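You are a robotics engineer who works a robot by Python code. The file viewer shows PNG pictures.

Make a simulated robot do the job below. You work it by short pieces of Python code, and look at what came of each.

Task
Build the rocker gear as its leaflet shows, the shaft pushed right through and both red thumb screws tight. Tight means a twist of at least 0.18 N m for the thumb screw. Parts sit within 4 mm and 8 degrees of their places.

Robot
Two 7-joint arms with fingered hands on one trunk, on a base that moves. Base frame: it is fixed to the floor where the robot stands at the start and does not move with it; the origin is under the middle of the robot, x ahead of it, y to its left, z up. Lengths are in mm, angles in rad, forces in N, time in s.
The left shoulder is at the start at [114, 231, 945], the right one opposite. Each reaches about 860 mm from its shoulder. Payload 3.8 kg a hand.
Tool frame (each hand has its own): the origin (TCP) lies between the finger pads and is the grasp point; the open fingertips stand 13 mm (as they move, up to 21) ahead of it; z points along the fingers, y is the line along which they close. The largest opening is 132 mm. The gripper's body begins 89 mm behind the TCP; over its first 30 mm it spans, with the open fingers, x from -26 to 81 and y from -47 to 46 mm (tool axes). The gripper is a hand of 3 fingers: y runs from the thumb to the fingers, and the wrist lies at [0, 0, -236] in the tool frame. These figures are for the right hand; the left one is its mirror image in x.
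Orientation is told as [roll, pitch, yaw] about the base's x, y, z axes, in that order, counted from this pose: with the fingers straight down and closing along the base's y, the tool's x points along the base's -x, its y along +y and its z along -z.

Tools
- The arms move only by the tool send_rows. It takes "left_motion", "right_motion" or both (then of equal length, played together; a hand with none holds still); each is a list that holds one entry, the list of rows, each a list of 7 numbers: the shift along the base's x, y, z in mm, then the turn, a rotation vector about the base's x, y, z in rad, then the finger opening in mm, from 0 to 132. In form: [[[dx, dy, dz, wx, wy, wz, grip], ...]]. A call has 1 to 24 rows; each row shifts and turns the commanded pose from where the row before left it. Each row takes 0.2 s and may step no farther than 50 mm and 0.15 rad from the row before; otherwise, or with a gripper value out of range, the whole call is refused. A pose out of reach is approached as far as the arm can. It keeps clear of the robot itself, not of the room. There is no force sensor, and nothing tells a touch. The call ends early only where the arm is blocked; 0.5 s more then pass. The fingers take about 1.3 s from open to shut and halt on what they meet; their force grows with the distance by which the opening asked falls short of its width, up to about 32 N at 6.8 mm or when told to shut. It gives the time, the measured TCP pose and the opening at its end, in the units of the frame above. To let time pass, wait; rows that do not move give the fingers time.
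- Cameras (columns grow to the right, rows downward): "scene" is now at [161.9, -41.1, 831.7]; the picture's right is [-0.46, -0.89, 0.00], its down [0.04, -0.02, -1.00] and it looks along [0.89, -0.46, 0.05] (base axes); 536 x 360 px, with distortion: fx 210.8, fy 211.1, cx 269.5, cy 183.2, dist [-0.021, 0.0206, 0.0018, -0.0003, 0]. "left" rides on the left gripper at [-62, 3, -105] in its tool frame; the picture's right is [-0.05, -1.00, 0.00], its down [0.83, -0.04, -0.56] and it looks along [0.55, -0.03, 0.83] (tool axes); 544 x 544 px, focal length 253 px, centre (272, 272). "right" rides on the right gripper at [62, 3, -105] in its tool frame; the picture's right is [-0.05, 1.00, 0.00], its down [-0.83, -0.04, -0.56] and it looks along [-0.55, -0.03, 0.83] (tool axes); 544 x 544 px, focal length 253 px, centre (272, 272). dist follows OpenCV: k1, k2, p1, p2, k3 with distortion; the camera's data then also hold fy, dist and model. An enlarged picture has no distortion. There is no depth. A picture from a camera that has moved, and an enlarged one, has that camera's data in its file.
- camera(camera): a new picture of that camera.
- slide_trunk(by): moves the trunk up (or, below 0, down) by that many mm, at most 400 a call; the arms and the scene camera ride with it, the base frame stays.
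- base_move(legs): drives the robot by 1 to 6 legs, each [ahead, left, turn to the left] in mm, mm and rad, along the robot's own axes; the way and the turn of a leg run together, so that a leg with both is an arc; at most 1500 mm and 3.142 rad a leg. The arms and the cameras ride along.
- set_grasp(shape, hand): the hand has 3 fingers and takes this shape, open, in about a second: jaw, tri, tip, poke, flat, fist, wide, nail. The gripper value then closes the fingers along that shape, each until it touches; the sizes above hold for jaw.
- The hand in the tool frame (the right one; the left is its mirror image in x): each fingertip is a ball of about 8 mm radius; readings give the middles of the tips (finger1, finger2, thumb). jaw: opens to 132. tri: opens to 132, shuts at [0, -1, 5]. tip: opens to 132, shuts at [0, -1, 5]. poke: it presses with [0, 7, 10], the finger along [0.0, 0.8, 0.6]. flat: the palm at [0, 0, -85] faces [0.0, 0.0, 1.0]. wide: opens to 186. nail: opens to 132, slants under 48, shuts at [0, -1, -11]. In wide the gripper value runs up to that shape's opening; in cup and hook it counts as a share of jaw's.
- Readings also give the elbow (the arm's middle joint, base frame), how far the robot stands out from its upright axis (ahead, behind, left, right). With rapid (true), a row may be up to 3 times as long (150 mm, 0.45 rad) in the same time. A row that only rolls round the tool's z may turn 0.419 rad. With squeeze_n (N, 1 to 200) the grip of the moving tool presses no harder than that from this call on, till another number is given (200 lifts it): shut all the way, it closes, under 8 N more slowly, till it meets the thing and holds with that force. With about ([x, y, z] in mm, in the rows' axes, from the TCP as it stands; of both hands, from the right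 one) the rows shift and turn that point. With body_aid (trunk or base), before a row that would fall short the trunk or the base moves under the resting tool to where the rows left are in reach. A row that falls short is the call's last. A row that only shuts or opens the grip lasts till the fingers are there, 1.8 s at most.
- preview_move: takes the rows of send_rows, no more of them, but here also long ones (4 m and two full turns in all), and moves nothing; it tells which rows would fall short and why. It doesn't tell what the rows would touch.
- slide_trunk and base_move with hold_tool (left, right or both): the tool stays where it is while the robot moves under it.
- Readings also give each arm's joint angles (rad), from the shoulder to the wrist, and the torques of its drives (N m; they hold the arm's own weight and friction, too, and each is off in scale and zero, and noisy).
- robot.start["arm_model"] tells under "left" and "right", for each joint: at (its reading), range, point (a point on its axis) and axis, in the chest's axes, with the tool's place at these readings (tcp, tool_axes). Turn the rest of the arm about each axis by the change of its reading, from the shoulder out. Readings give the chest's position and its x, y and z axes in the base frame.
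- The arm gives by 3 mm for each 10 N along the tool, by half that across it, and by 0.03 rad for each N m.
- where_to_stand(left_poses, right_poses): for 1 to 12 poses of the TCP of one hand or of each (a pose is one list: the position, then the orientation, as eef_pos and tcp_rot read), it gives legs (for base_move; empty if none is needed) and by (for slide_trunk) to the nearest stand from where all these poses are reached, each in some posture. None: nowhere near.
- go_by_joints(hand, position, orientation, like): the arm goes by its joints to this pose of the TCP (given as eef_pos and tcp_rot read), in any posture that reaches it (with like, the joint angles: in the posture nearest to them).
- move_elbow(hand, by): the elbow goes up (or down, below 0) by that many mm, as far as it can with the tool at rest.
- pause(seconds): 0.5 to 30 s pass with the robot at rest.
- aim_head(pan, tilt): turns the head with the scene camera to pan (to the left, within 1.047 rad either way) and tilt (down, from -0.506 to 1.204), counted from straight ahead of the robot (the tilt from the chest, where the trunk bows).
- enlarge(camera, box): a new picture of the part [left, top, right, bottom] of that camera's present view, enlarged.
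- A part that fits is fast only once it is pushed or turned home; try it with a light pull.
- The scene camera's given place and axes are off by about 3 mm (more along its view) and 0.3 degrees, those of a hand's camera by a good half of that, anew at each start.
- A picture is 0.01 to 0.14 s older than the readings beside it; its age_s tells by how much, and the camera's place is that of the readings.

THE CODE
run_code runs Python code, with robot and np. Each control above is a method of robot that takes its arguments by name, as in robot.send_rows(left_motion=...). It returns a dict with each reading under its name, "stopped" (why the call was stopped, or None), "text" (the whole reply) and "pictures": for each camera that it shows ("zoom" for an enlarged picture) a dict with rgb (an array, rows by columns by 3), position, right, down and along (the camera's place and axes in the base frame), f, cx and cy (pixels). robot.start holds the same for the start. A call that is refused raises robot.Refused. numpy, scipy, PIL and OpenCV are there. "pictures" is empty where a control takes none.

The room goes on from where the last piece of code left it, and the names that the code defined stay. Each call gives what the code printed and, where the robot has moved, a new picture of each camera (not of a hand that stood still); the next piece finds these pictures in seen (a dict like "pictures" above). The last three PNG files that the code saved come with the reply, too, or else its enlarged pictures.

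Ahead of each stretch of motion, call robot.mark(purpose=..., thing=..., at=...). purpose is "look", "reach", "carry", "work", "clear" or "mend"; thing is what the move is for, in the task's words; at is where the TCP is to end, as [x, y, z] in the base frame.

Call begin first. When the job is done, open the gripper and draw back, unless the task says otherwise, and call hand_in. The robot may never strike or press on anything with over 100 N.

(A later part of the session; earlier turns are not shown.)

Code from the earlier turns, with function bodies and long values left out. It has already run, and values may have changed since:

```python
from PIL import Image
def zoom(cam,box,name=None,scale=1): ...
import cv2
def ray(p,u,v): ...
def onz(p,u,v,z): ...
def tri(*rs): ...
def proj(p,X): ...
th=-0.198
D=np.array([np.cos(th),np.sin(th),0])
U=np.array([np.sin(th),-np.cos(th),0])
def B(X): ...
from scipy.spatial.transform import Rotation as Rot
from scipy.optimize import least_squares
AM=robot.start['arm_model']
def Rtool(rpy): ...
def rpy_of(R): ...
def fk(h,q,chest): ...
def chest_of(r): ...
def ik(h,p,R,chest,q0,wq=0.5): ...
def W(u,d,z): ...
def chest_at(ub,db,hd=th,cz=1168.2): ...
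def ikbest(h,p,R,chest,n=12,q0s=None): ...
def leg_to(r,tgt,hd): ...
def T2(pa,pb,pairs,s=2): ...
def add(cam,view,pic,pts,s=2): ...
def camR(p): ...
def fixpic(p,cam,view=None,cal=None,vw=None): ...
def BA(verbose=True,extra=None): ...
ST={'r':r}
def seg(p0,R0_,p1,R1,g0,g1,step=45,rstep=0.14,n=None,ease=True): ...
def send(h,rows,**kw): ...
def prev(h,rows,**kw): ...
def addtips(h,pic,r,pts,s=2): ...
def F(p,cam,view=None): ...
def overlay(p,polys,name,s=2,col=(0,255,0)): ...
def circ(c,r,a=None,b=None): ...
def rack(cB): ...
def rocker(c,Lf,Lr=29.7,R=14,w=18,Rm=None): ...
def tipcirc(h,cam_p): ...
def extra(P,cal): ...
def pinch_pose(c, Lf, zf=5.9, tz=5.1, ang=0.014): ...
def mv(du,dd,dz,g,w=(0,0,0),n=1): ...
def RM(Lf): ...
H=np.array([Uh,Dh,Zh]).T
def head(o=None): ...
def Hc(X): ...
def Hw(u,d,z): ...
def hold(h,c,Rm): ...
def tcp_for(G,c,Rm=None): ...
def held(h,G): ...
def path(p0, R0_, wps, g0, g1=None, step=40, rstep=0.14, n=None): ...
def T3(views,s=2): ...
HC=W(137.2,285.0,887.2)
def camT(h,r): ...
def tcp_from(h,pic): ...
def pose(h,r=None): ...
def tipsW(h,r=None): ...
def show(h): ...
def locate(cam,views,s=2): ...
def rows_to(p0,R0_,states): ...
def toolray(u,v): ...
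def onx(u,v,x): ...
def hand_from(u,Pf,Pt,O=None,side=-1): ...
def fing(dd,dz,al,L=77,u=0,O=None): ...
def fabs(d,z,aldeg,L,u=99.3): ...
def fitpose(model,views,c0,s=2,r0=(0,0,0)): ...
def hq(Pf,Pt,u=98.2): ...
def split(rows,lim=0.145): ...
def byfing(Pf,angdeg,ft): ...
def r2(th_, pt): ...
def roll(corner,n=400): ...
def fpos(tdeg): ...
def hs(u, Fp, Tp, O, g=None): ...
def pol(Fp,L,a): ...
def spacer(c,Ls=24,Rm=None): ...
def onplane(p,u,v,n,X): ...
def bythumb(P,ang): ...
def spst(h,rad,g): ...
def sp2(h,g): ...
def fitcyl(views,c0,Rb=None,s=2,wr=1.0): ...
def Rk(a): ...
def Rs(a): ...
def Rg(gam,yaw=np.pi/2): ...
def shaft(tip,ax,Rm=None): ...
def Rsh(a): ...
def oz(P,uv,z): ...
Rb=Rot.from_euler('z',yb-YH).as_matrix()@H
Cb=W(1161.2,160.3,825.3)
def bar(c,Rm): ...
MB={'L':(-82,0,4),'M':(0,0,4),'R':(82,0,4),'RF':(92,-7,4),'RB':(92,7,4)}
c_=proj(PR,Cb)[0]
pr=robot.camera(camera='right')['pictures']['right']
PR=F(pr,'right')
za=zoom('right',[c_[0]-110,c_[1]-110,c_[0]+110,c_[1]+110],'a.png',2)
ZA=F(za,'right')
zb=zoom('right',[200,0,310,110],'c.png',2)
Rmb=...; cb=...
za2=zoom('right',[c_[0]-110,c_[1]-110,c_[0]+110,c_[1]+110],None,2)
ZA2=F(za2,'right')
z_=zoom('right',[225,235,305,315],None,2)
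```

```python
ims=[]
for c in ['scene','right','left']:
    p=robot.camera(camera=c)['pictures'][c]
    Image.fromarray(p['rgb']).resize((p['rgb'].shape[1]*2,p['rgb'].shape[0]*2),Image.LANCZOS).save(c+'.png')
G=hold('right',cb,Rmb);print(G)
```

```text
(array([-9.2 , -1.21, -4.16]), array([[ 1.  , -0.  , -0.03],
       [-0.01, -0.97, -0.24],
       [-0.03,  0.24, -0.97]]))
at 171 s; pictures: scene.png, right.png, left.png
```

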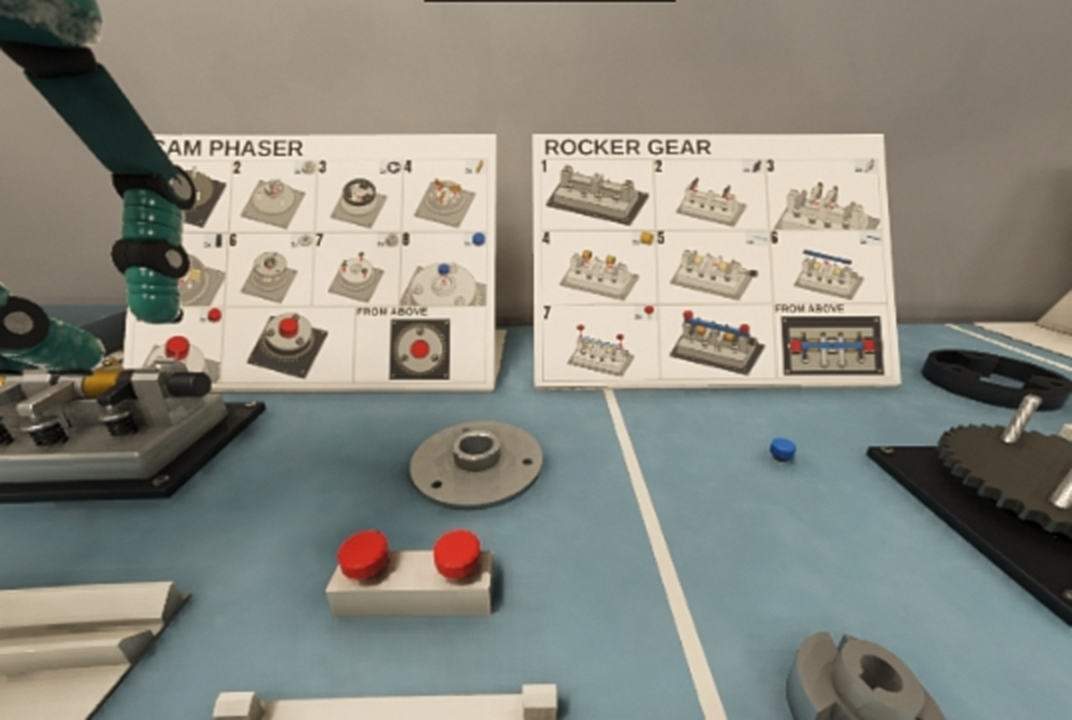

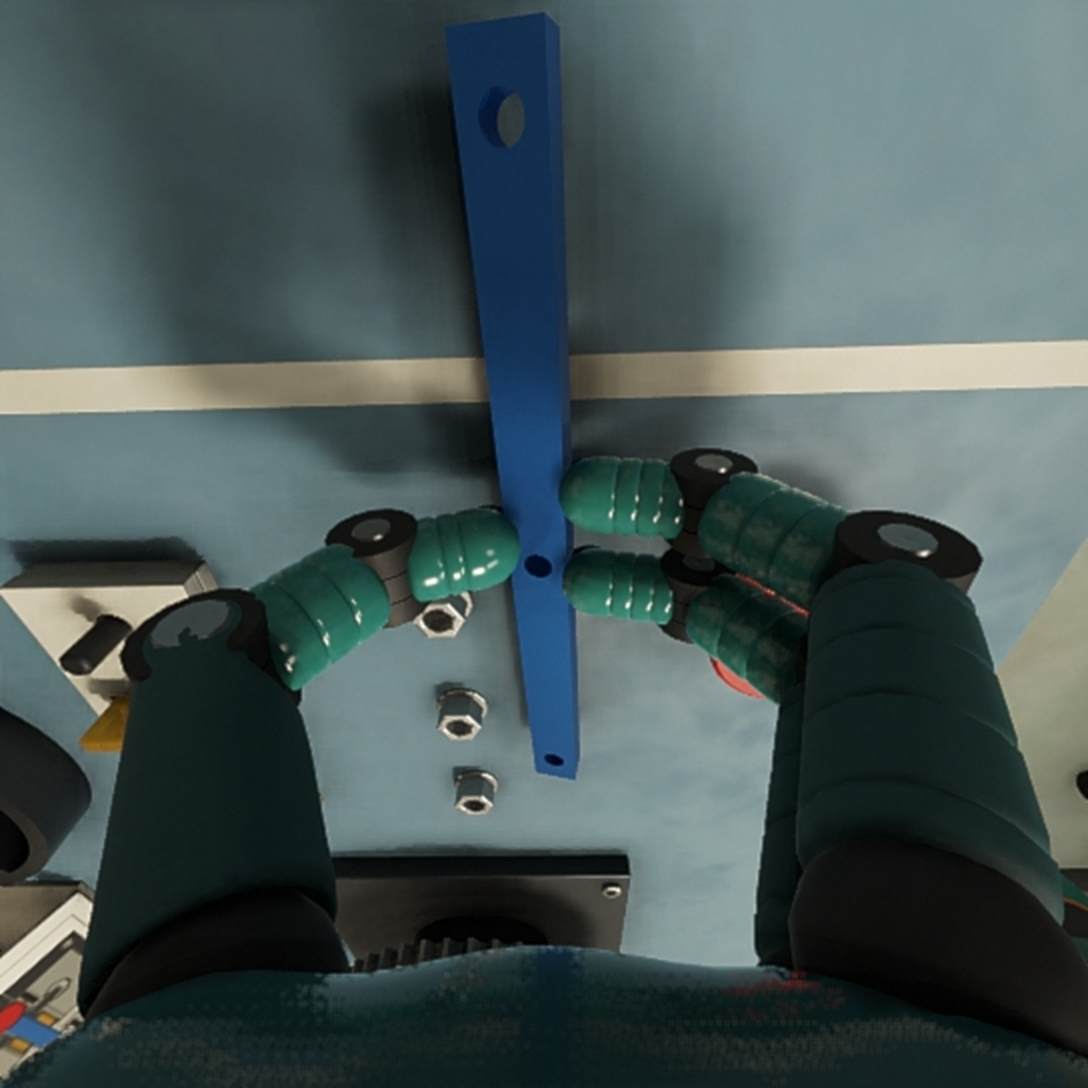

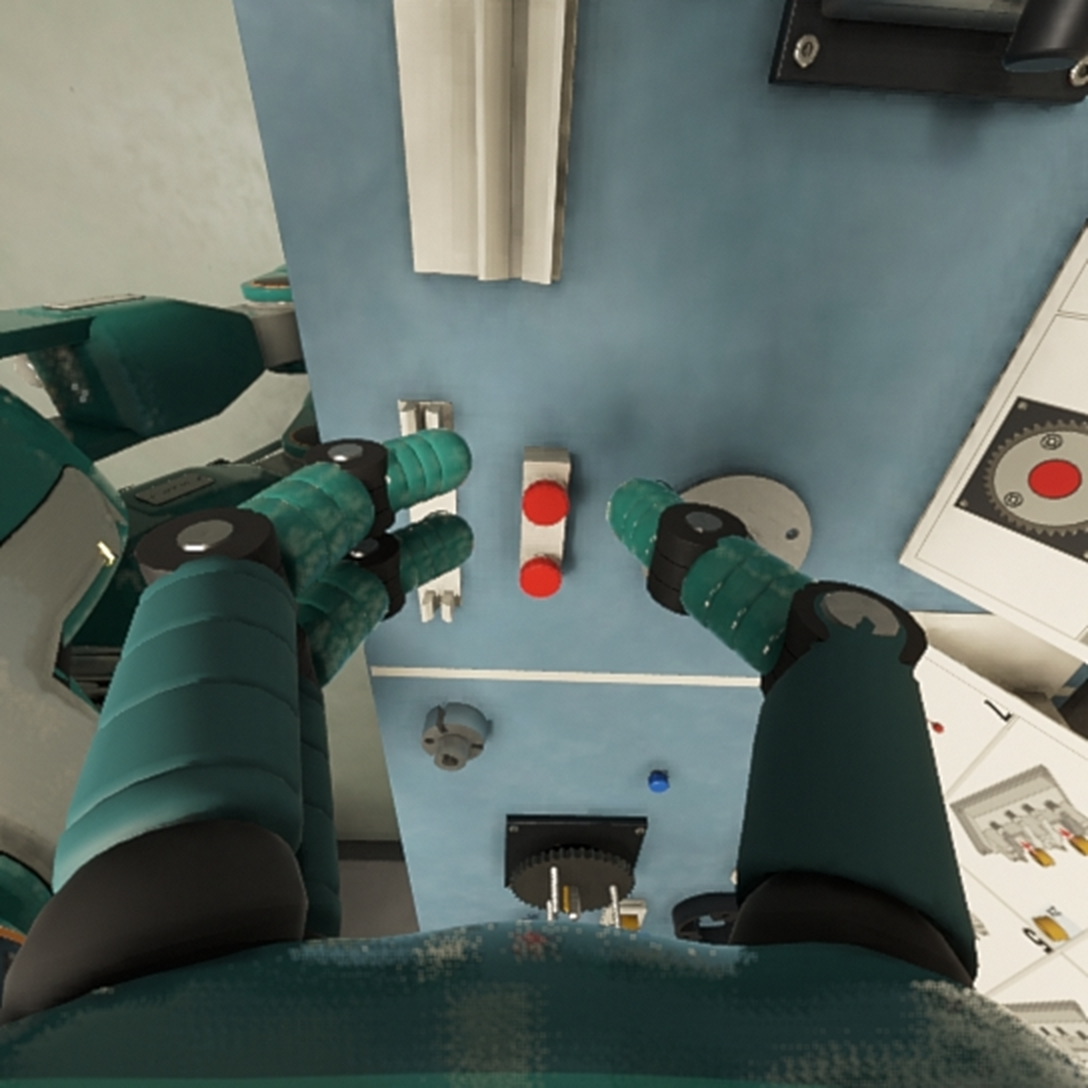

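```python
print(np.round(AM['right']['range'],2))
p=zoom('scene',[264,65,452,196],'leaf.png',2)
Pb,Rb=tcp_for(G,Hw(0,0,21.3));print(Hc(Pb),rpy_of(Rb))
q0=np.array([1.7,0.7,-1.5,1.4,-1.4,1.5,0.9])
lo,hi=np.array(AM['right']['range']).T
def best(p,R,ch):
    o=ikbest('right',p,R,ch,n=1,q0s=[q0]);
    return (o[0][0],o[0][1].round(2).tolist()) if o else None
for ub,db in [(204,-222),(204,-262),(160,-222),(160,-252),(160,-282),(120,-222),(120,-252)]:
    ch=chest_at(ub,db);print(ub,db)
    for nm,pp,RR in [('bar',Pb,Rb),('barhi',Pb+[0,0,45],Rb),('s1',W(438,138,860),Rg(0)),('s2',W(490,139,860),Rg(0)),('s1hi',W(438,138,960),Rg(0)),('hR',Hw(82,0,45),Rg(0)),('hL',Hw(-82,0,45),Rg(0)),('hLhi',Hw(-82,0,85),Rg(0))]:
        print('   ',nm,best(pp,RR,ch))
```

```text
[[-1.15  2.97]
 [-0.4   2.57]
 [-2.57  2.57]
 [ 0.03  2.51]
 [-2.86  2.86]
 [-2.01  2.01]
 [-3.    3.  ]]
[ 9.07 -0.19 16.7 ] [-0.24 -0.03  1.38]
204 -222
    bar (0.81, [1.88, 0.45, -1.61, 1.46, -1.65, 1.2, 1.44])
    barhi (0.77, [1.96, 0.48, -1.6, 1.48, -1.56, 1.23, 1.41])
    s1 (0.29, [1.47, 1.32, -1.5, 2.22, -1.71, 1.24, 1.23])
    s2 (0.31, [1.37, 1.46, -1.42, 2.2, -1.69, 1.23, 1.06])
    s1hi (0.25, [1.78, 1.43, -1.54, 2.26, -1.43, 1.33, 1.17])
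    hR (0.7, [1.9, 0.59, -1.63, 1.38, -1.32, 1.31, 1.12])
    hL (0.43, [1.97, 0.03, -1.61, 0.7, -1.22, 1.41, 1.02])
    hLhi (0.45, [2.05, 0.05, -1.63, 0.7, -1.14, 1.45, 1.01])
204 -262
    bar (0.8, [1.85, 0.4, -1.59, 1.27, -1.61, 1.2, 1.28])
    barhi (0.77, [1.94, 0.43, -1.59, 1.29, -1.53, 1.24, 1.26])
    s1 (0.44, [1.51, 1.26, -1.52, 2.07, -1.65, 1.23, 1.14])
    s2 (0.46, [1.43, 1.39, -1.47, 2.05, -1.64, 1.22, 0.98])
    s1hi (0.41, [1.8, 1.36, -1.56, 2.11, -1.41, 1.33, 1.08])
    hR (0.67, [1.9, 0.51, -1.63, 1.15, -1.28, 1.34, 0.97])
    hL None
    hLhi None
160 -222
    bar (0.81, [1.85, 0.57, -1.61, 1.59, -1.68, 1.2, 1.43])
    barhi (0.78, [1.93, 0.61, -1.59, 1.6, -1.59, 1.23, 1.41])
    s1 (0.3, [1.38, 1.44, -1.43, 2.21, -1.7, 1.23, 1.09])
    s2 (0.35, [1.26, 1.56, -1.34, 2.17, -1.66, 1.21, 0.91])
    s1hi (0.26, [1.7, 1.55, -1.49, 2.25, -1.43, 1.34, 1.03])
    hR (0.7, [1.88, 0.71, -1.63, 1.48, -1.34, 1.31, 1.1])
    hL (0.62, [1.96, 0.22, -1.63, 0.98, -1.24, 1.36, 1.1])
    hLhi (0.61, [2.04, 0.24, -1.64, 0.97, -1.16, 1.39, 1.08])
160 -252
    bar (0.81, [1.83, 0.54, -1.59, 1.45, -1.65, 1.19, 1.32])
    barhi (0.78, [1.92, 0.58, -1.59, 1.46, -1.57, 1.23, 1.3])
    s1 (0.41, [1.43, 1.39, -1.47, 2.1, -1.66, 1.22, 1.03])
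    s2 (0.46, [1.34, 1.5, -1.4, 2.06, -1.63, 1.21, 0.86])
    s1hi (0.38, [1.73, 1.49, -1.53, 2.14, -1.41, 1.34, 0.98])
    hR (0.68, [1.87, 0.65, -1.63, 1.32, -1.31, 1.32, 0.99])
    hL (0.53, [1.95, 0.13, -1.62, 0.73, -1.23, 1.4, 0.95])
    hLhi (0.55, [2.02, 0.15, -1.64, 0.73, -1.15, 1.45, 0.94])
160 -282
    bar (0.81, [1.82, 0.5, -1.58, 1.3, -1.62, 1.19, 1.21])
    barhi (0.77, [1.9, 0.53, -1.58, 1.31, -1.54, 1.23, 1.19])
    s1 (0.53, [1.47, 1.33, -1.49, 1.98, -1.62, 1.22, 0.96])
    s2 (0.57, [1.39, 1.44, -1.44, 1.94, -1.59, 1.21, 0.81])
    s1hi (0.49, [1.76, 1.43, -1.55, 2.02, -1.4, 1.34, 0.92])
    hR (0.66, [1.87, 0.58, -1.63, 1.13, -1.28, 1.35, 0.88])
    hL None
    hLhi None
120 -222
    bar (0.81, [1.81, 0.69, -1.6, 1.68, -1.71, 1.19, 1.41])
    barhi (0.78, [1.9, 0.72, -1.59, 1.69, -1.61, 1.23, 1.38])
    s1 (0.33, [1.29, 1.54, -1.36, 2.18, -1.67, 1.21, 0.96])
    s2 (0.4, [1.16, 1.64, -1.27, 2.12, -1.63, 1.18, 0.77])
    s1hi (0.29, [1.61, 1.66, -1.43, 2.22, -1.42, 1.35, 0.89])
    hR (0.7, [1.85, 0.81, -1.62, 1.54, -1.36, 1.31, 1.06])
    hL (0.68, [1.95, 0.35, -1.63, 1.15, -1.27, 1.33, 1.13])
    hLhi (0.64, [2.03, 0.38, -1.64, 1.15, -1.19, 1.37, 1.11])
120 -252
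    bar (0.82, [1.8, 0.66, -1.59, 1.54, -1.68, 1.19, 1.31])
    barhi (0.78, [1.89, 0.69, -1.58, 1.56, -1.59, 1.23, 1.28])
    s1 (0.44, [1.36, 1.48, -1.42, 2.07, -1.64, 1.21, 0.9])
    s2 (0.5, [1.27, 1.57, -1.35, 2.01, -1.59, 1.19, 0.73])
    s1hi (0.4, [1.67, 1.59, -1.49, 2.11, -1.41, 1.35, 0.85])
    hR (0.69, [1.85, 0.76, -1.63, 1.39, -1.33, 1.32, 0.96])
    hL (0.64, [1.93, 0.29, -1.63, 0.95, -1.25, 1.37, 1.0])
    hLhi (0.6, [2.01, 0.31, -1.65, 0.95, -1.17, 1.4, 0.99])
at 171 s; pictures: leaf.png
```

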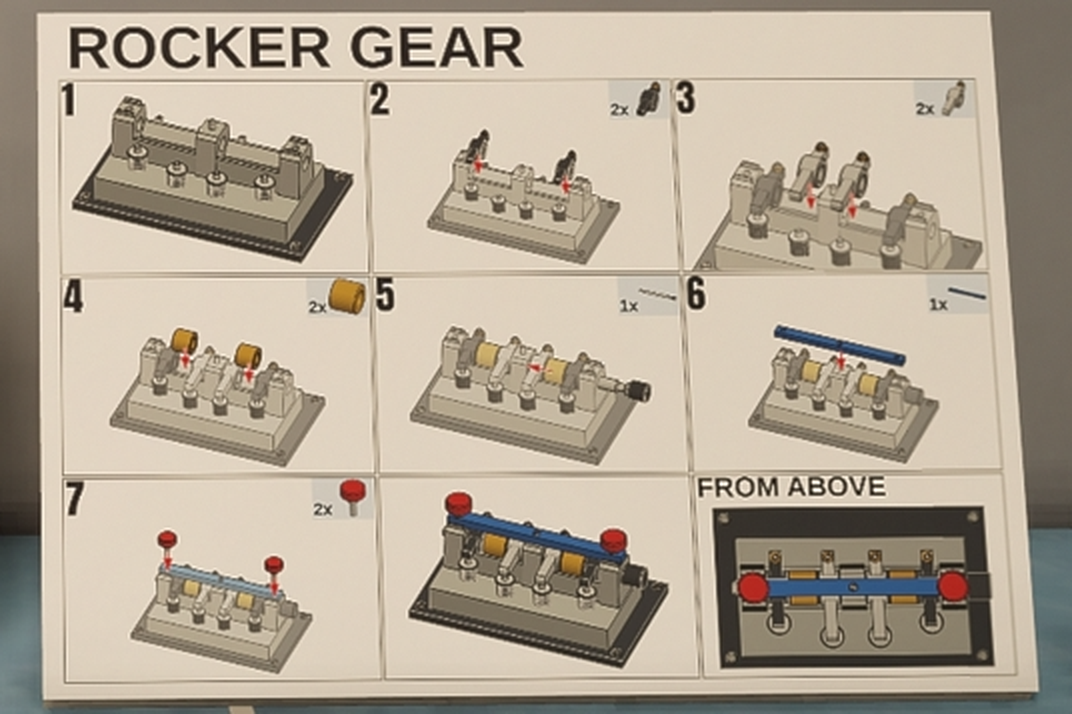

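```python
p0,R0_=pose('right')
UB,DB=165,-232
Ph=Pb+[0,0,38]+U*(536.7-UB)+D*(-223.6-DB)
Rmid=Rot.from_rotvec(0.5*Rot.from_matrix(Rb@R0_.T).as_rotvec()).as_matrix()@R0_
rows=path(p0,R0_,[(p0+[0,0,55],R0_),(W(1150,168,930),R0_),(W(1090,182,955),Rmid),(W(900,228,958),Rb),(Ph,Rb)],0,0,step=40,n=23)
# gentler first row
w=np.array(rows[0]);rows=[list(np.r_[w[:6]*0.3,0]),list(np.r_[w[:6]*0.7,0])]+rows[1:]
rows=[[float(v) for v in x] for x in rows]
print(len(rows),max(np.linalg.norm(x[:3]) for x in rows));prev('right',rows)
```

```text
24 34.85024396486201
every row is in reach
right fingertips at the last pose, as now bent (base frame): [[1113.0, -886.0, 949.0], [1118.0, -862.0, 948.0], [1139.0, -879.0, 956.0]]
at 171 s; pictures: scene
```

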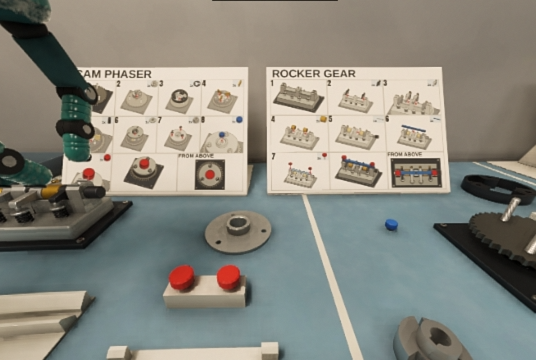

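```python
robot.mark(purpose='carry',thing='blue bar',at=[float(v) for v in Pb])
r=send('right',rows,squeeze_n=10)
for c in ['scene','right']:
    p=robot.camera(camera=c)['pictures'][c]
    if c=='right':
        c_,R_=held('right',G);overlay(F(p,'right'),bar(c_,R_),'right.png')
    else: Image.fromarray(p['rgb']).resize((p['rgb'].shape[1]*2,p['rgb'].shape[0]*2),Image.LANCZOS).save(c+'.png')
```

```text
t 176.7 stop None | right B [519.  293.7 944.1] H [381.9   4.3  56.9] rot [-0.241, -0.03, 1.385] w 6.9 tips [[12.4, 11.1, -10.5], [-11.5, 11.0, -9.9], [-0.3, -14.2, -11.7]] q [1.744, 0.562, -1.354, 1.546, -1.763, 1.41, 1.363] tau [16.77, 4.26, 7.03, -0.1, -0.25, -0.14, 0.1]
at 177 s; pictures: scene, right, scene.png, right.png
```

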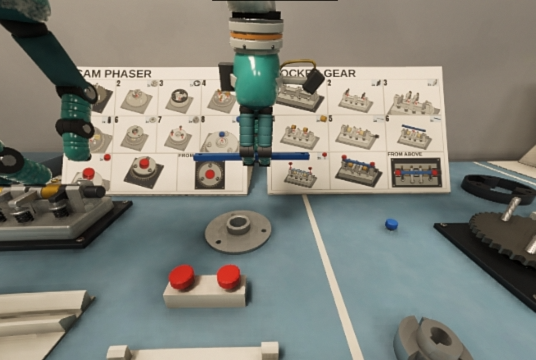

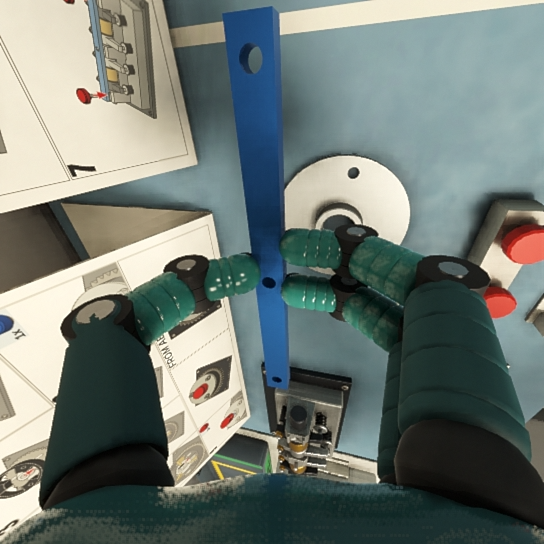

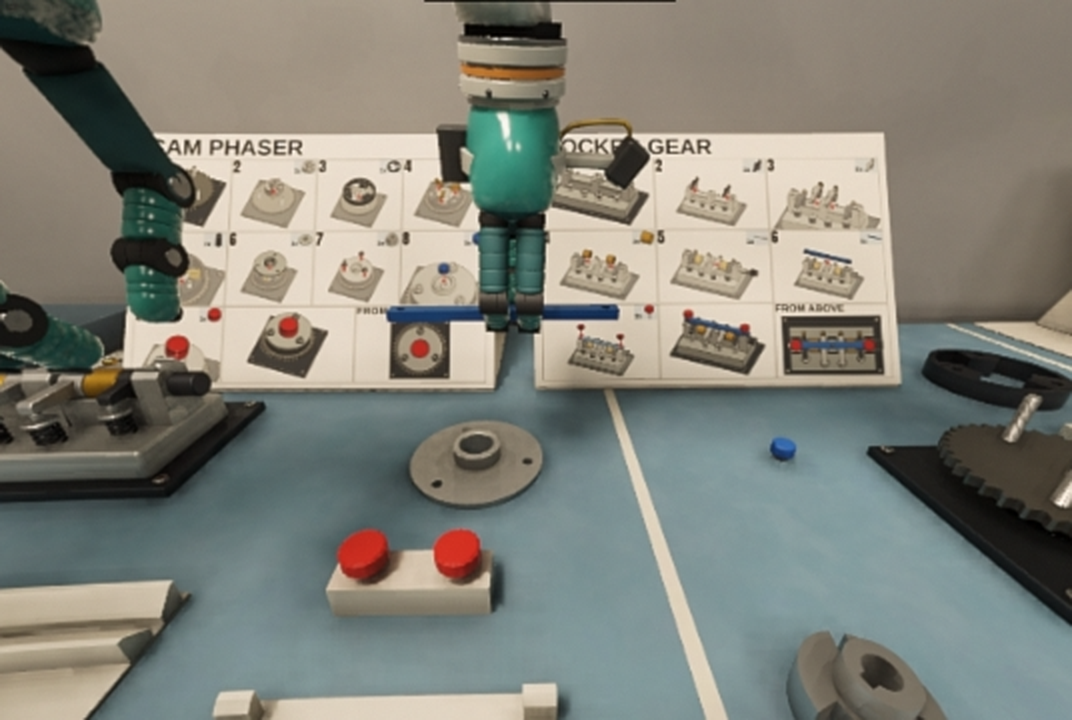

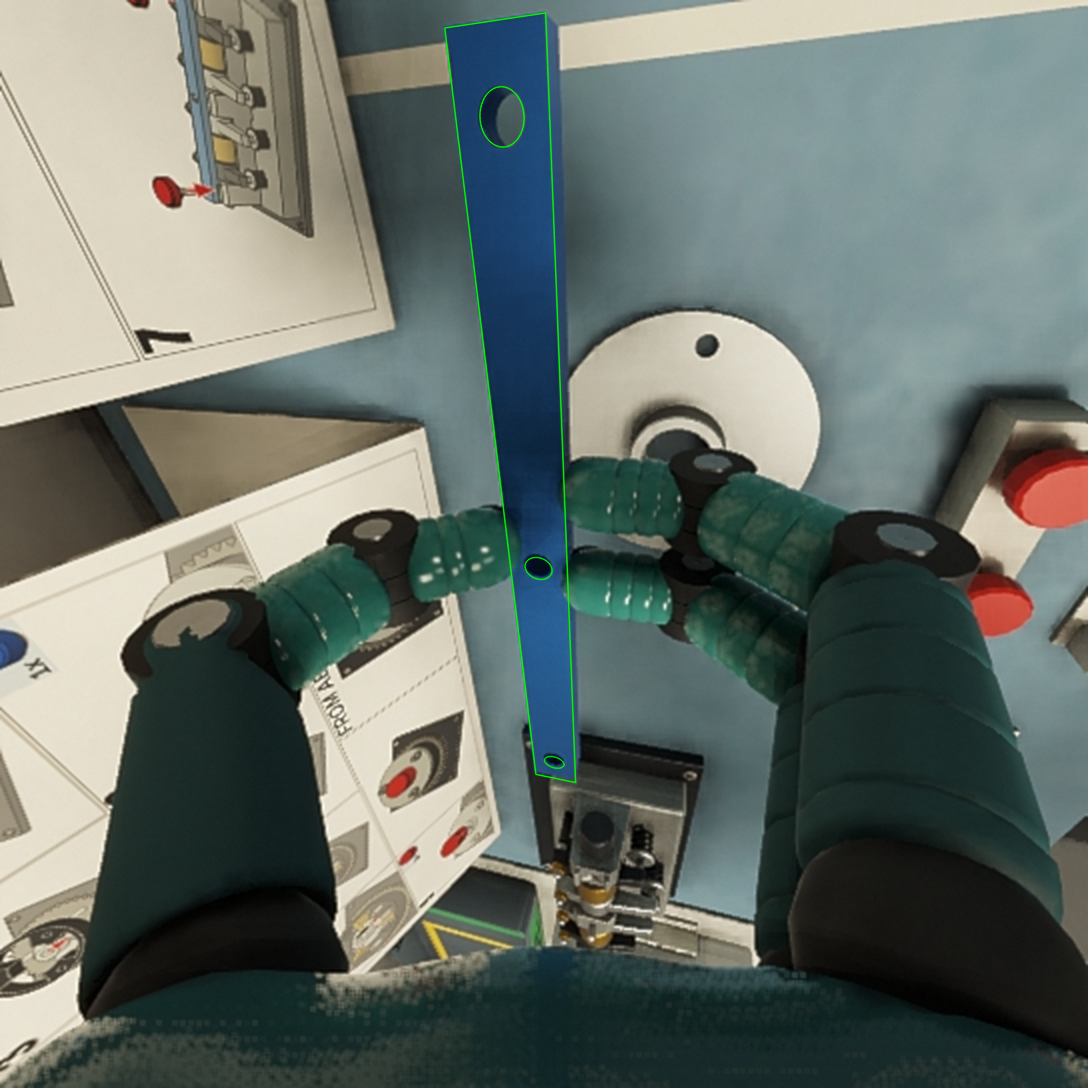

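```python
zs_scr=zoom('scene',[160,250,255,314],'scr.png',2)
zr_scr=zoom('right',[454,205,544,325],'scr_r.png',2)
zl_scr=zoom('left',[235,220,320,305],'scr_l.png',2)
```

```text
at 177 s; pictures: scr.png, scr_r.png, scr_l.png
```

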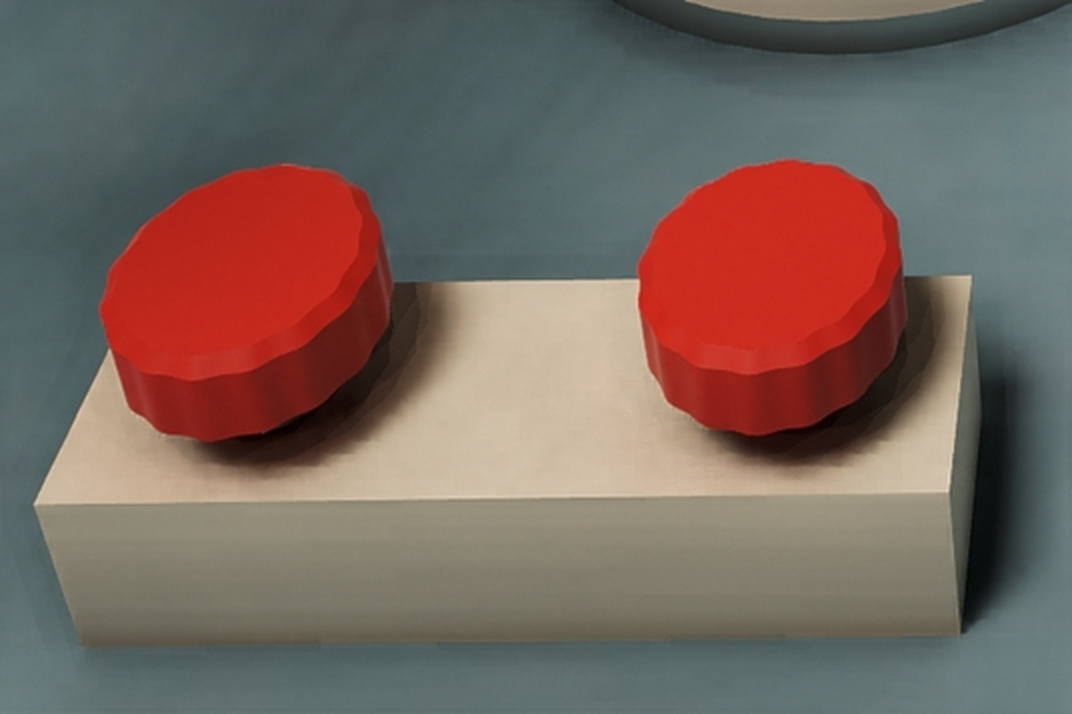

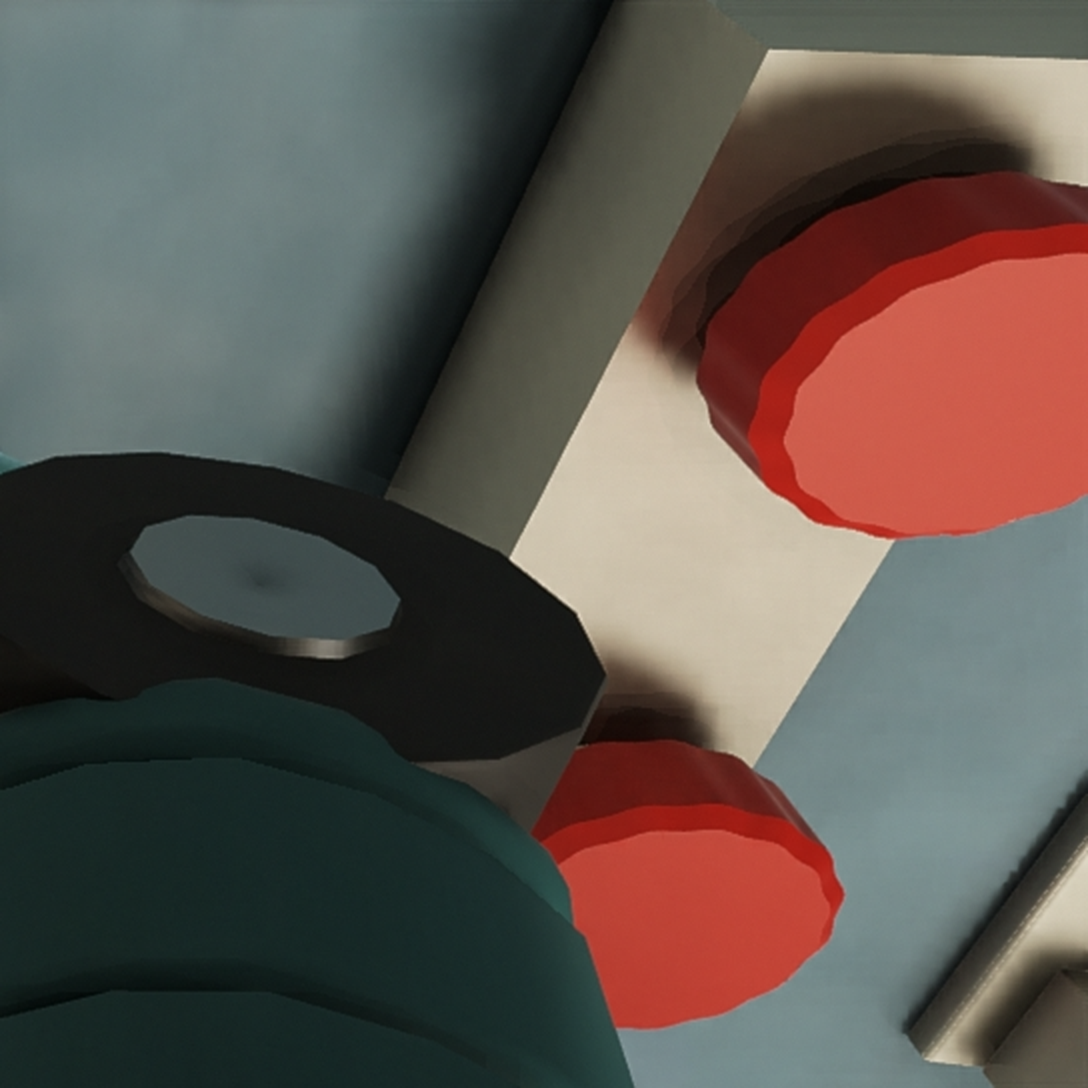

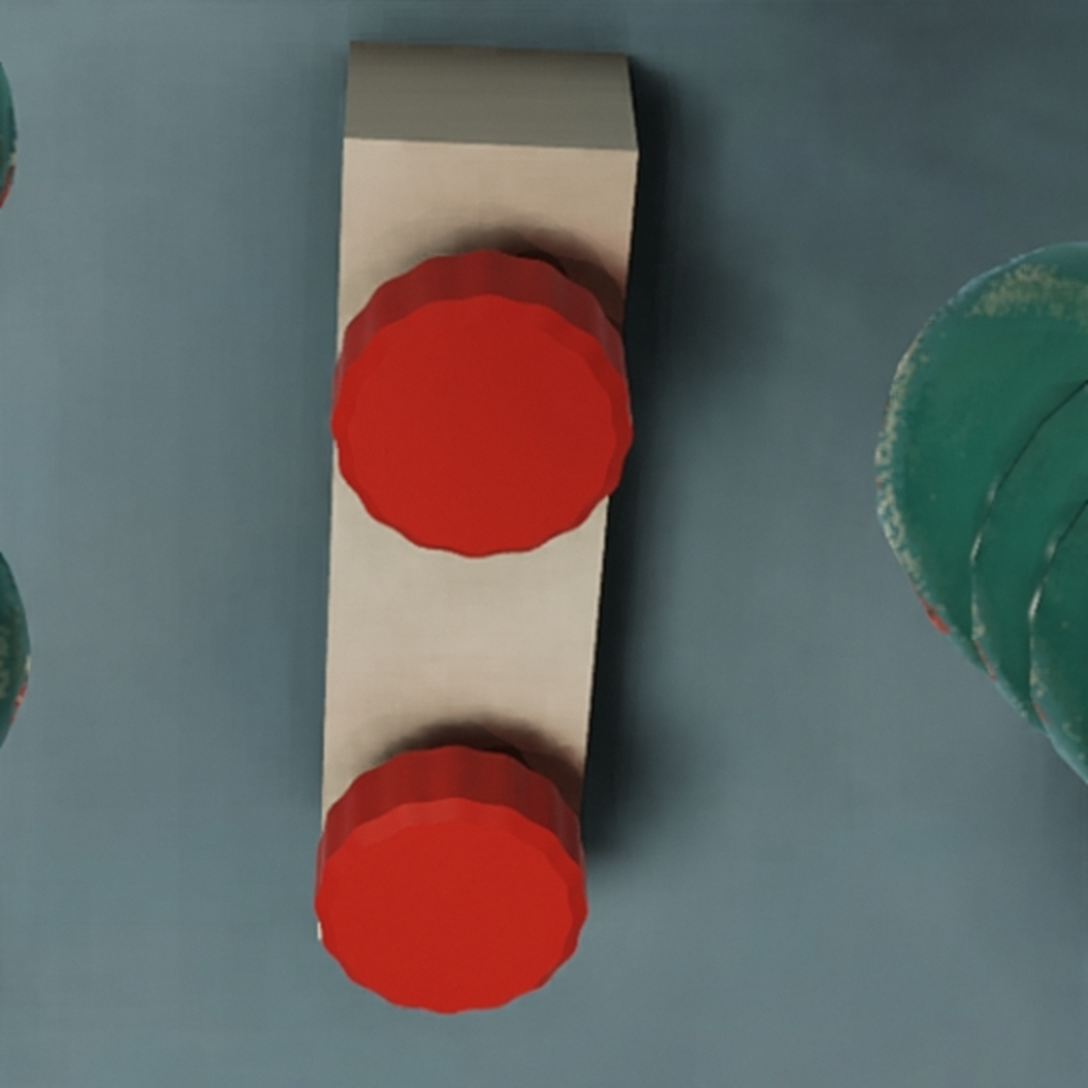

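```python
Zs,Zr,Zl=F(zs_scr,'scene'),F(zr_scr,'right'),F(zl_scr,'left')
for nm,v in [('s1',[(Zs,(238,257)),(Zl,(480,424))]),('s2',[(Zs,(765,253)),(Zl,(449,905))]),('FL',[(Zs,(35,505)),(Zl,(345,138))]),('BR',[(Zs,(972,276)),(Zr,(768,50))])]:
    x,e=T3(v);print(nm,B(x).round(1),e)
def screw(c,Rm=None,hh=12,col=4,sh=18):
    # c = centre of the head's top face
    Rm=H if Rm is None else Rm;a,b,z=Rm.T
    return [circ(c,11.6,a,b),circ(c-z*1.3,13,a,b),circ(c-z*hh,13,a,b),circ(c-z*(hh+col),6,a,b),circ(c-z*(hh+col+sh),3,a,b)]
s1,_=T3([(Zs,(238,257)),(Zl,(480,424))]);s2,_=T3([(Zs,(765,253)),(Zl,(449,905))])
overlay(Zs,screw(s1)+screw(s2),'o1.png');overlay(Zl,screw(s1)+screw(s2),'o2.png')
```

```text
s1 [437.5 138.3 861.7] [0.17, 0.17]
s2 [490.4 138.9 861.8] [0.01, 0.01]
FL [419.4 125.  843.3] [0.21, 0.21]
BR [509.5 151.8 843.5] [0.48, 0.48]
at 177 s; pictures: o1.png, o2.png
```

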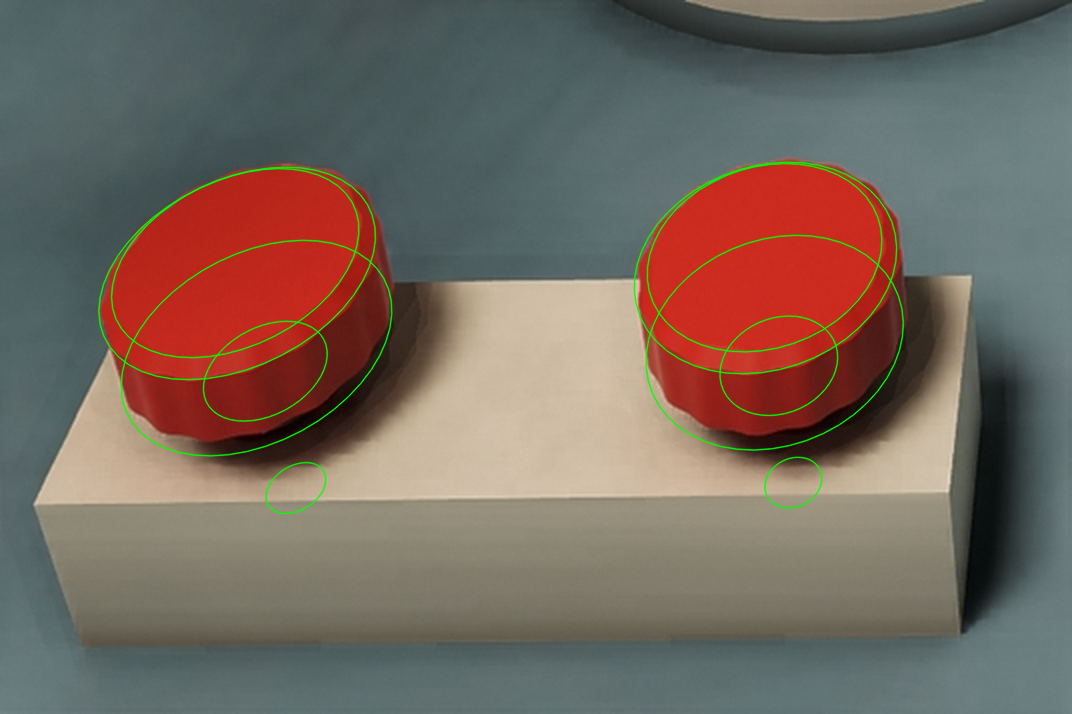

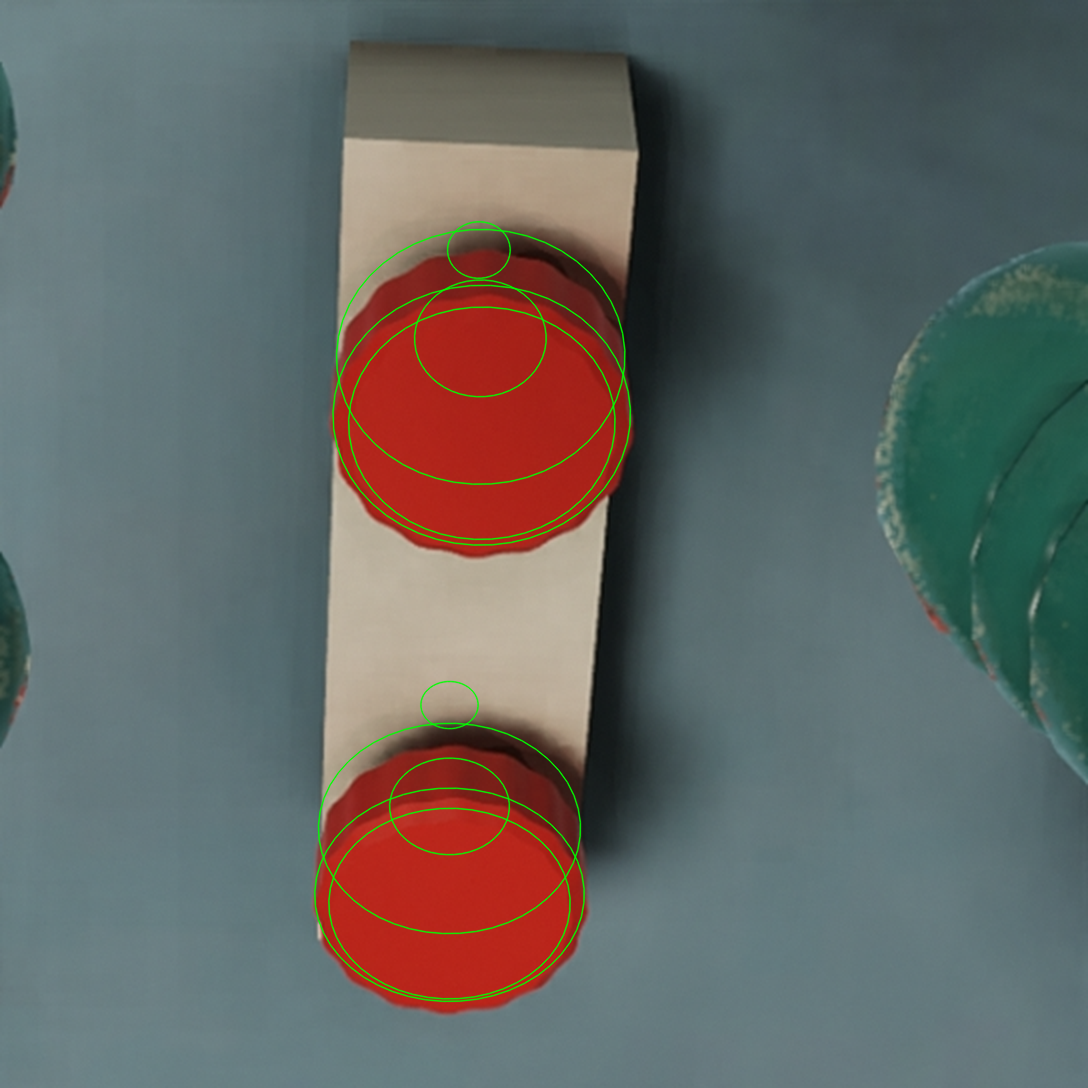

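```python
from scipy.spatial import ConvexHull
def redmask(p,s=2):
    im=np.array(Image.fromarray(p['rgb']).resize((p['rgb'].shape[1]*s,p['rgb'].shape[0]*s),Image.LANCZOS)).astype(float)
    return ((im[...,0]>1.7*im[...,1]+8)&(im[...,0]>45)).astype(np.uint8)
def outline(p,seed,keep=None,s=2):
    m=cv2.morphologyEx(redmask(p,s),cv2.MORPH_OPEN,np.ones((5,5),np.uint8))
    n,lab=cv2.connectedComponents(m);k=lab[seed[1],seed[0]]
    c=max(cv2.findContours((lab==k).astype(np.uint8),cv2.RETR_EXTERNAL,cv2.CHAIN_APPROX_NONE)[0],key=len)[:,0][::6].astype(float)
    ok=(c[:,0]>3)&(c[:,0]<m.shape[1]-4)&(c[:,1]>3)&(c[:,1]<m.shape[0]-4)
    if keep: ok&=np.array([keep(*x) for x in c])
    return c[ok]
def headpts(c,Rm,r,h,ch):
    a,b,z=Rm.T
    return np.vstack([circ(c,r-ch,a,b),circ(c-z*ch,r,a,b),circ(c-z*h,r,a,b)])
def hulld(P,pts):
    E=ConvexHull(P).equations;return (pts@E[:,:2].T+E[:,2]).max(1)
def fithead(views,c0,geo=None,t0=(0,0)):
    def f(x):
        Rm=H@Rot.from_rotvec([x[3],x[4],0]).as_matrix();g=x[5:8] if geo is None else geo;res=[]
        for p,pts in views:
            P=proj(p,headpts(x[:3],Rm,*g))*2-0.5
            res.append(hulld(P,pts)/2/p['f']*((x[:3]-p['position'])@p['along']))
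        return np.concatenate(res+([[(x[7]-1.3)*2]] if geo is None else []))
    s_=least_squares(f,np.r_[c0,t0,([13,10,1.3] if geo is None else [])],loss='soft_l1',f_scale=0.2)
    x=s_.x;print('head top',B(x[:3]).round(2),'H',Hc(x[:3]).round(2),'tilt(u,d)',np.degrees(x[3:5]).round(1),'geo',x[5:].round(2),'rms',np.sqrt(np.mean(s_.fun**2)).round(2))
    return x[:3],H@Rot.from_rotvec([x[3],x[4],0]).as_matrix(),x[5:]
v1=[(Zs,outline(Zs,(238,257),lambda x,y:not(y>330 and x>290))),(Zl,outline(Zl,(480,424),lambda x,y:not(y<300 and x>520))),(Zr,outline(Zr,(700,900),lambda x,y:x>650))]
v2=[(Zs,outline(Zs,(765,253),lambda x,y:not(y>350 and x>790))),(Zl,outline(Zl,(449,905),lambda x,y:not(y<800 and x>480))),(Zr,outline(Zr,(950,400),lambda x,y:y>380 or x>900))]
s1,Rs1,g1=fithead(v1,s1);s2,Rs2,g2=fithead(v2,s2)
def screw(c,Rm=None,hh=10,col=0,sh=28,r=13,rs=3):
    Rm=H if Rm is None else Rm;a,b,z=Rm.T
    return [circ(c,r-1.3,a,b),circ(c-z*1.3,r,a,b),circ(c-z*hh,r,a,b),circ(c-z*(hh+col+sh),rs,a,b)]
for i,Z in enumerate([Zs,Zl,Zr]): overlay(Z,screw(s1,Rs1,g1[1],r=g1[0])+screw(s2,Rs2,g2[1],r=g2[0]),f'o{i}.png')
```

```text
head top [438.5  138.35 862.19] H [ 299.59 -150.11  -25.01] tilt(u,d) [-1.3  2. ] geo [13.12 10.    1.3 ] rms 0.32
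head top [491.46 138.84 862.81] H [ 352.56 -150.23  -24.39] tilt(u,d) [-0.4  0.3] geo [12.49 11.75  1.32] rms 0.46
at 177 s; pictures: o0.png, o1.png, o2.png
```

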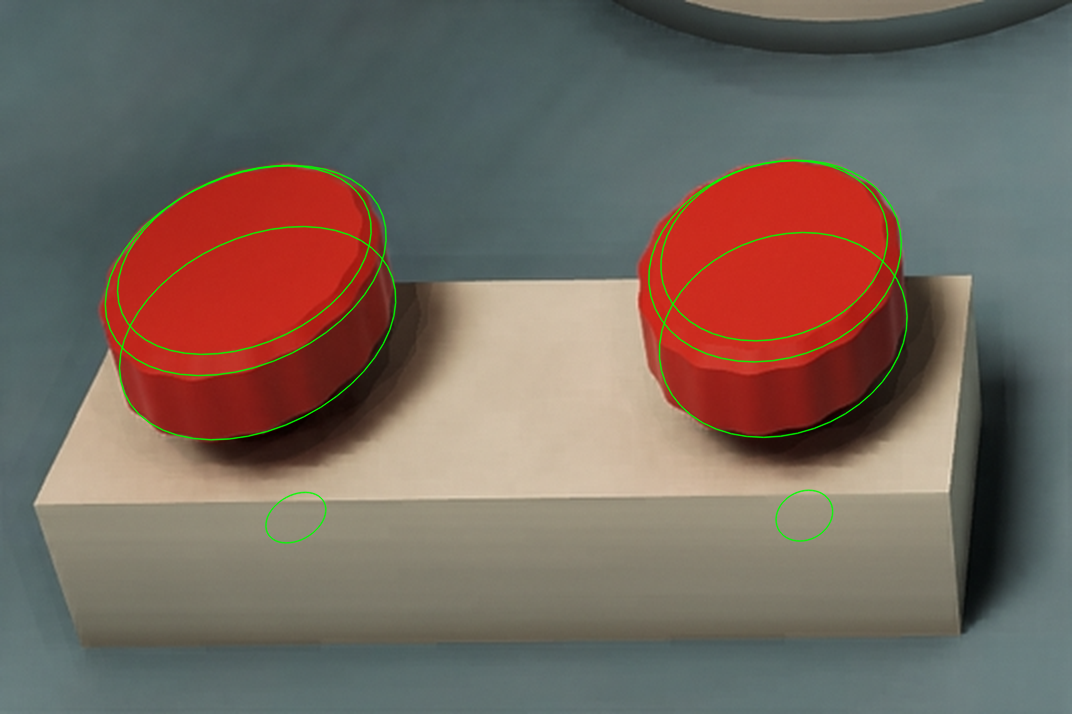

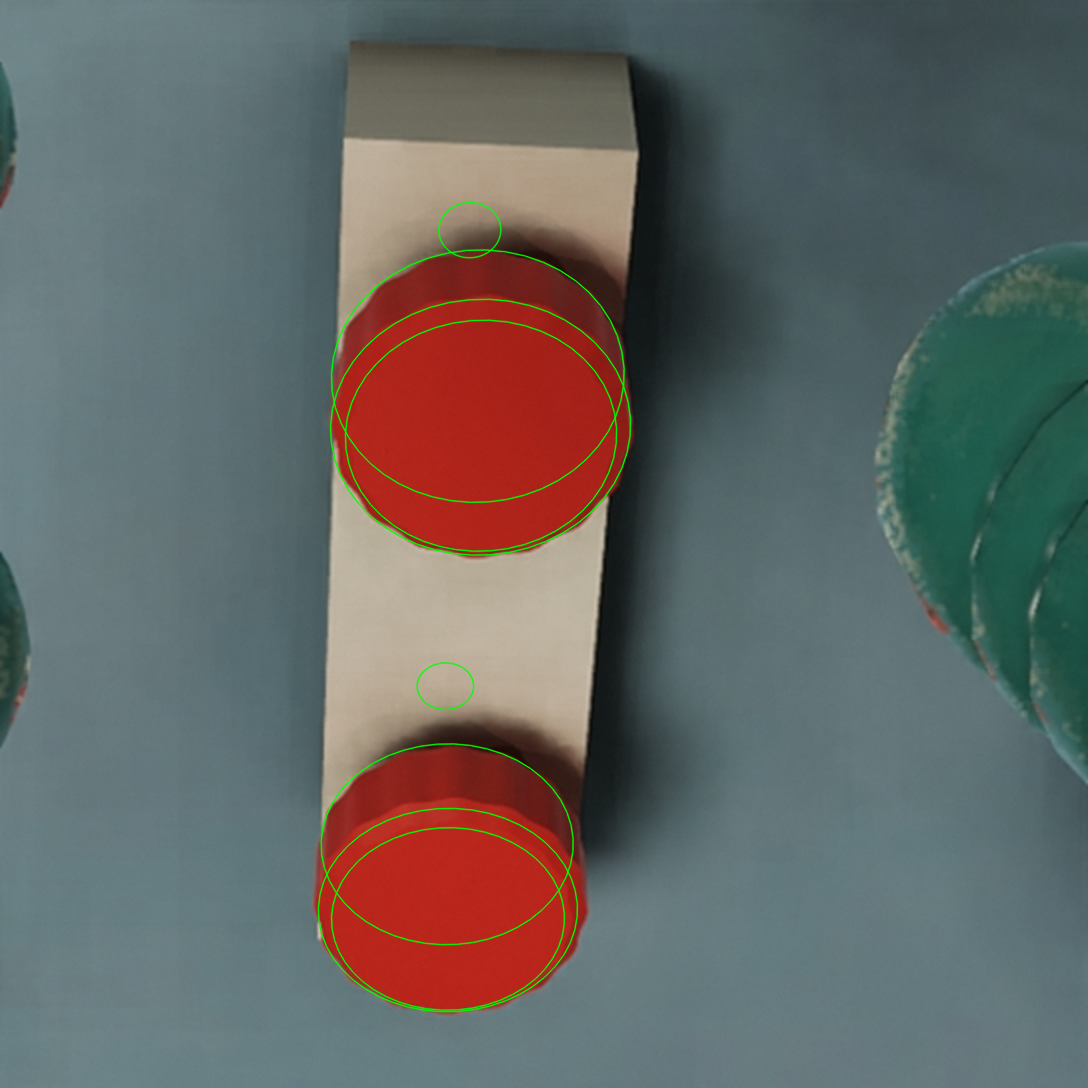

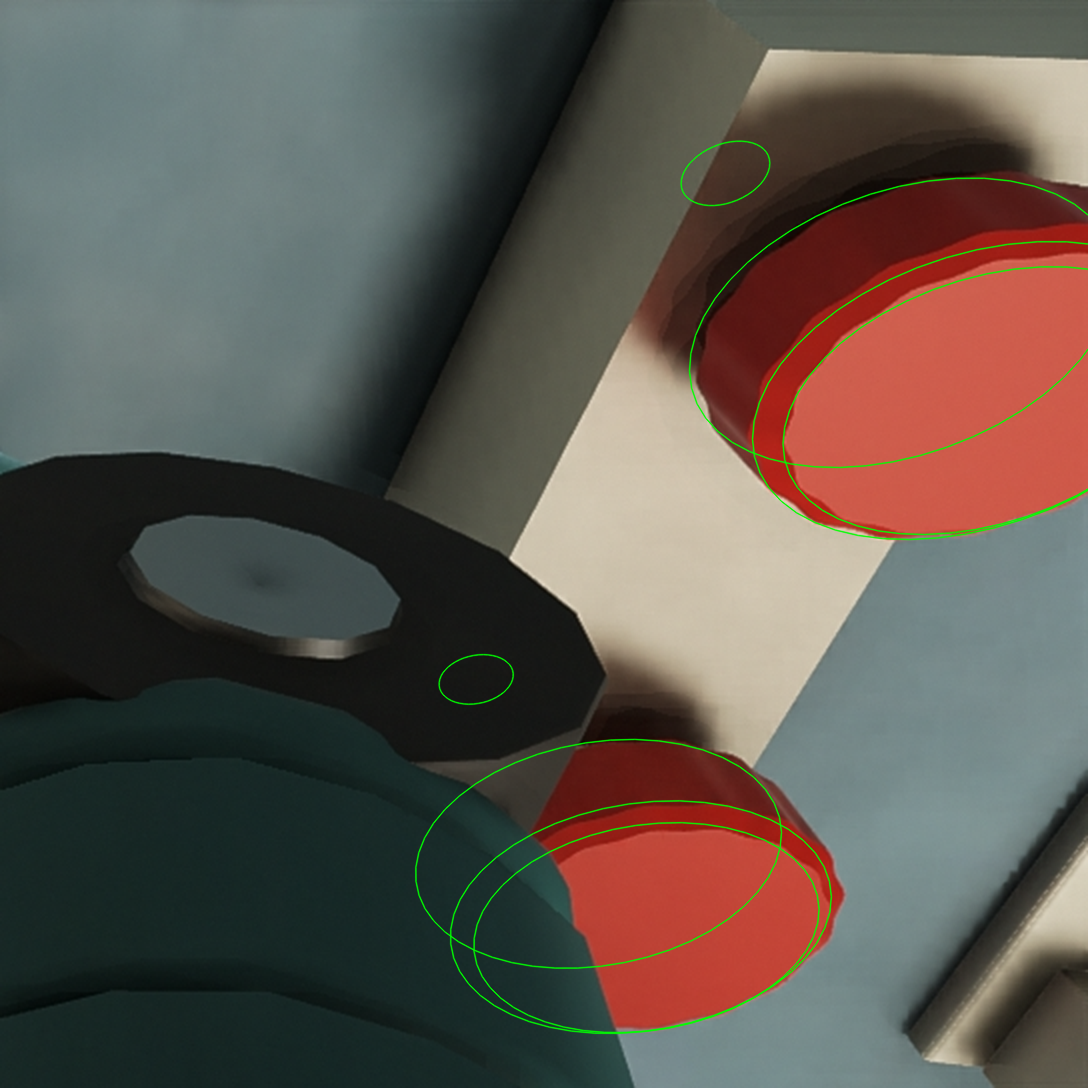

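```python
leg=leg_to(ST['r'],W(UB,DB,0),th);print(leg)
robot.mark(purpose='carry',thing='blue bar',at=[float(v) for v in Pb+[0,0,38]])
r=robot.base_move(legs=[leg]);ST['r']=r;show('right');print(r['robot x, y, heading'],B(np.r_[r['robot x, y, heading'][:2],0]))
pr=F(robot.camera(camera='right')['pictures']['right'],'right')
c_,R_=held('right',G);print(Hc(c_),np.degrees(Rot.from_matrix(H.T@R_).as_rotvec()))
overlay(pr,bar(c_,R_)+head(HC),'right.png')
```

```text
[-8.173914748619234, 371.98773241817025, -0.0010000000000000009]
t 180.6 stop None | right B [147.  288.1 943.3] H [ 9.8  3.  56.1] rot [-0.242, -0.033, 1.379] w 7.1 tips [[11.8, 11.0, -11.3], [-11.5, 11.0, -9.9], [-0.3, -14.2, -11.7]] q [1.744, 0.562, -1.354, 1.548, -1.765, 1.41, 1.363] tau [16.92, 4.26, 6.97, -0.07, -0.15, -0.11, 0.09]
[686.7, -427.1, -0.206] [ 163.89 -228.22    0.  ]
[ 0.76  3.23 60.77] [ 0.09  0.16 -0.27]
at 181 s; pictures: scene, right, left, right.png
```

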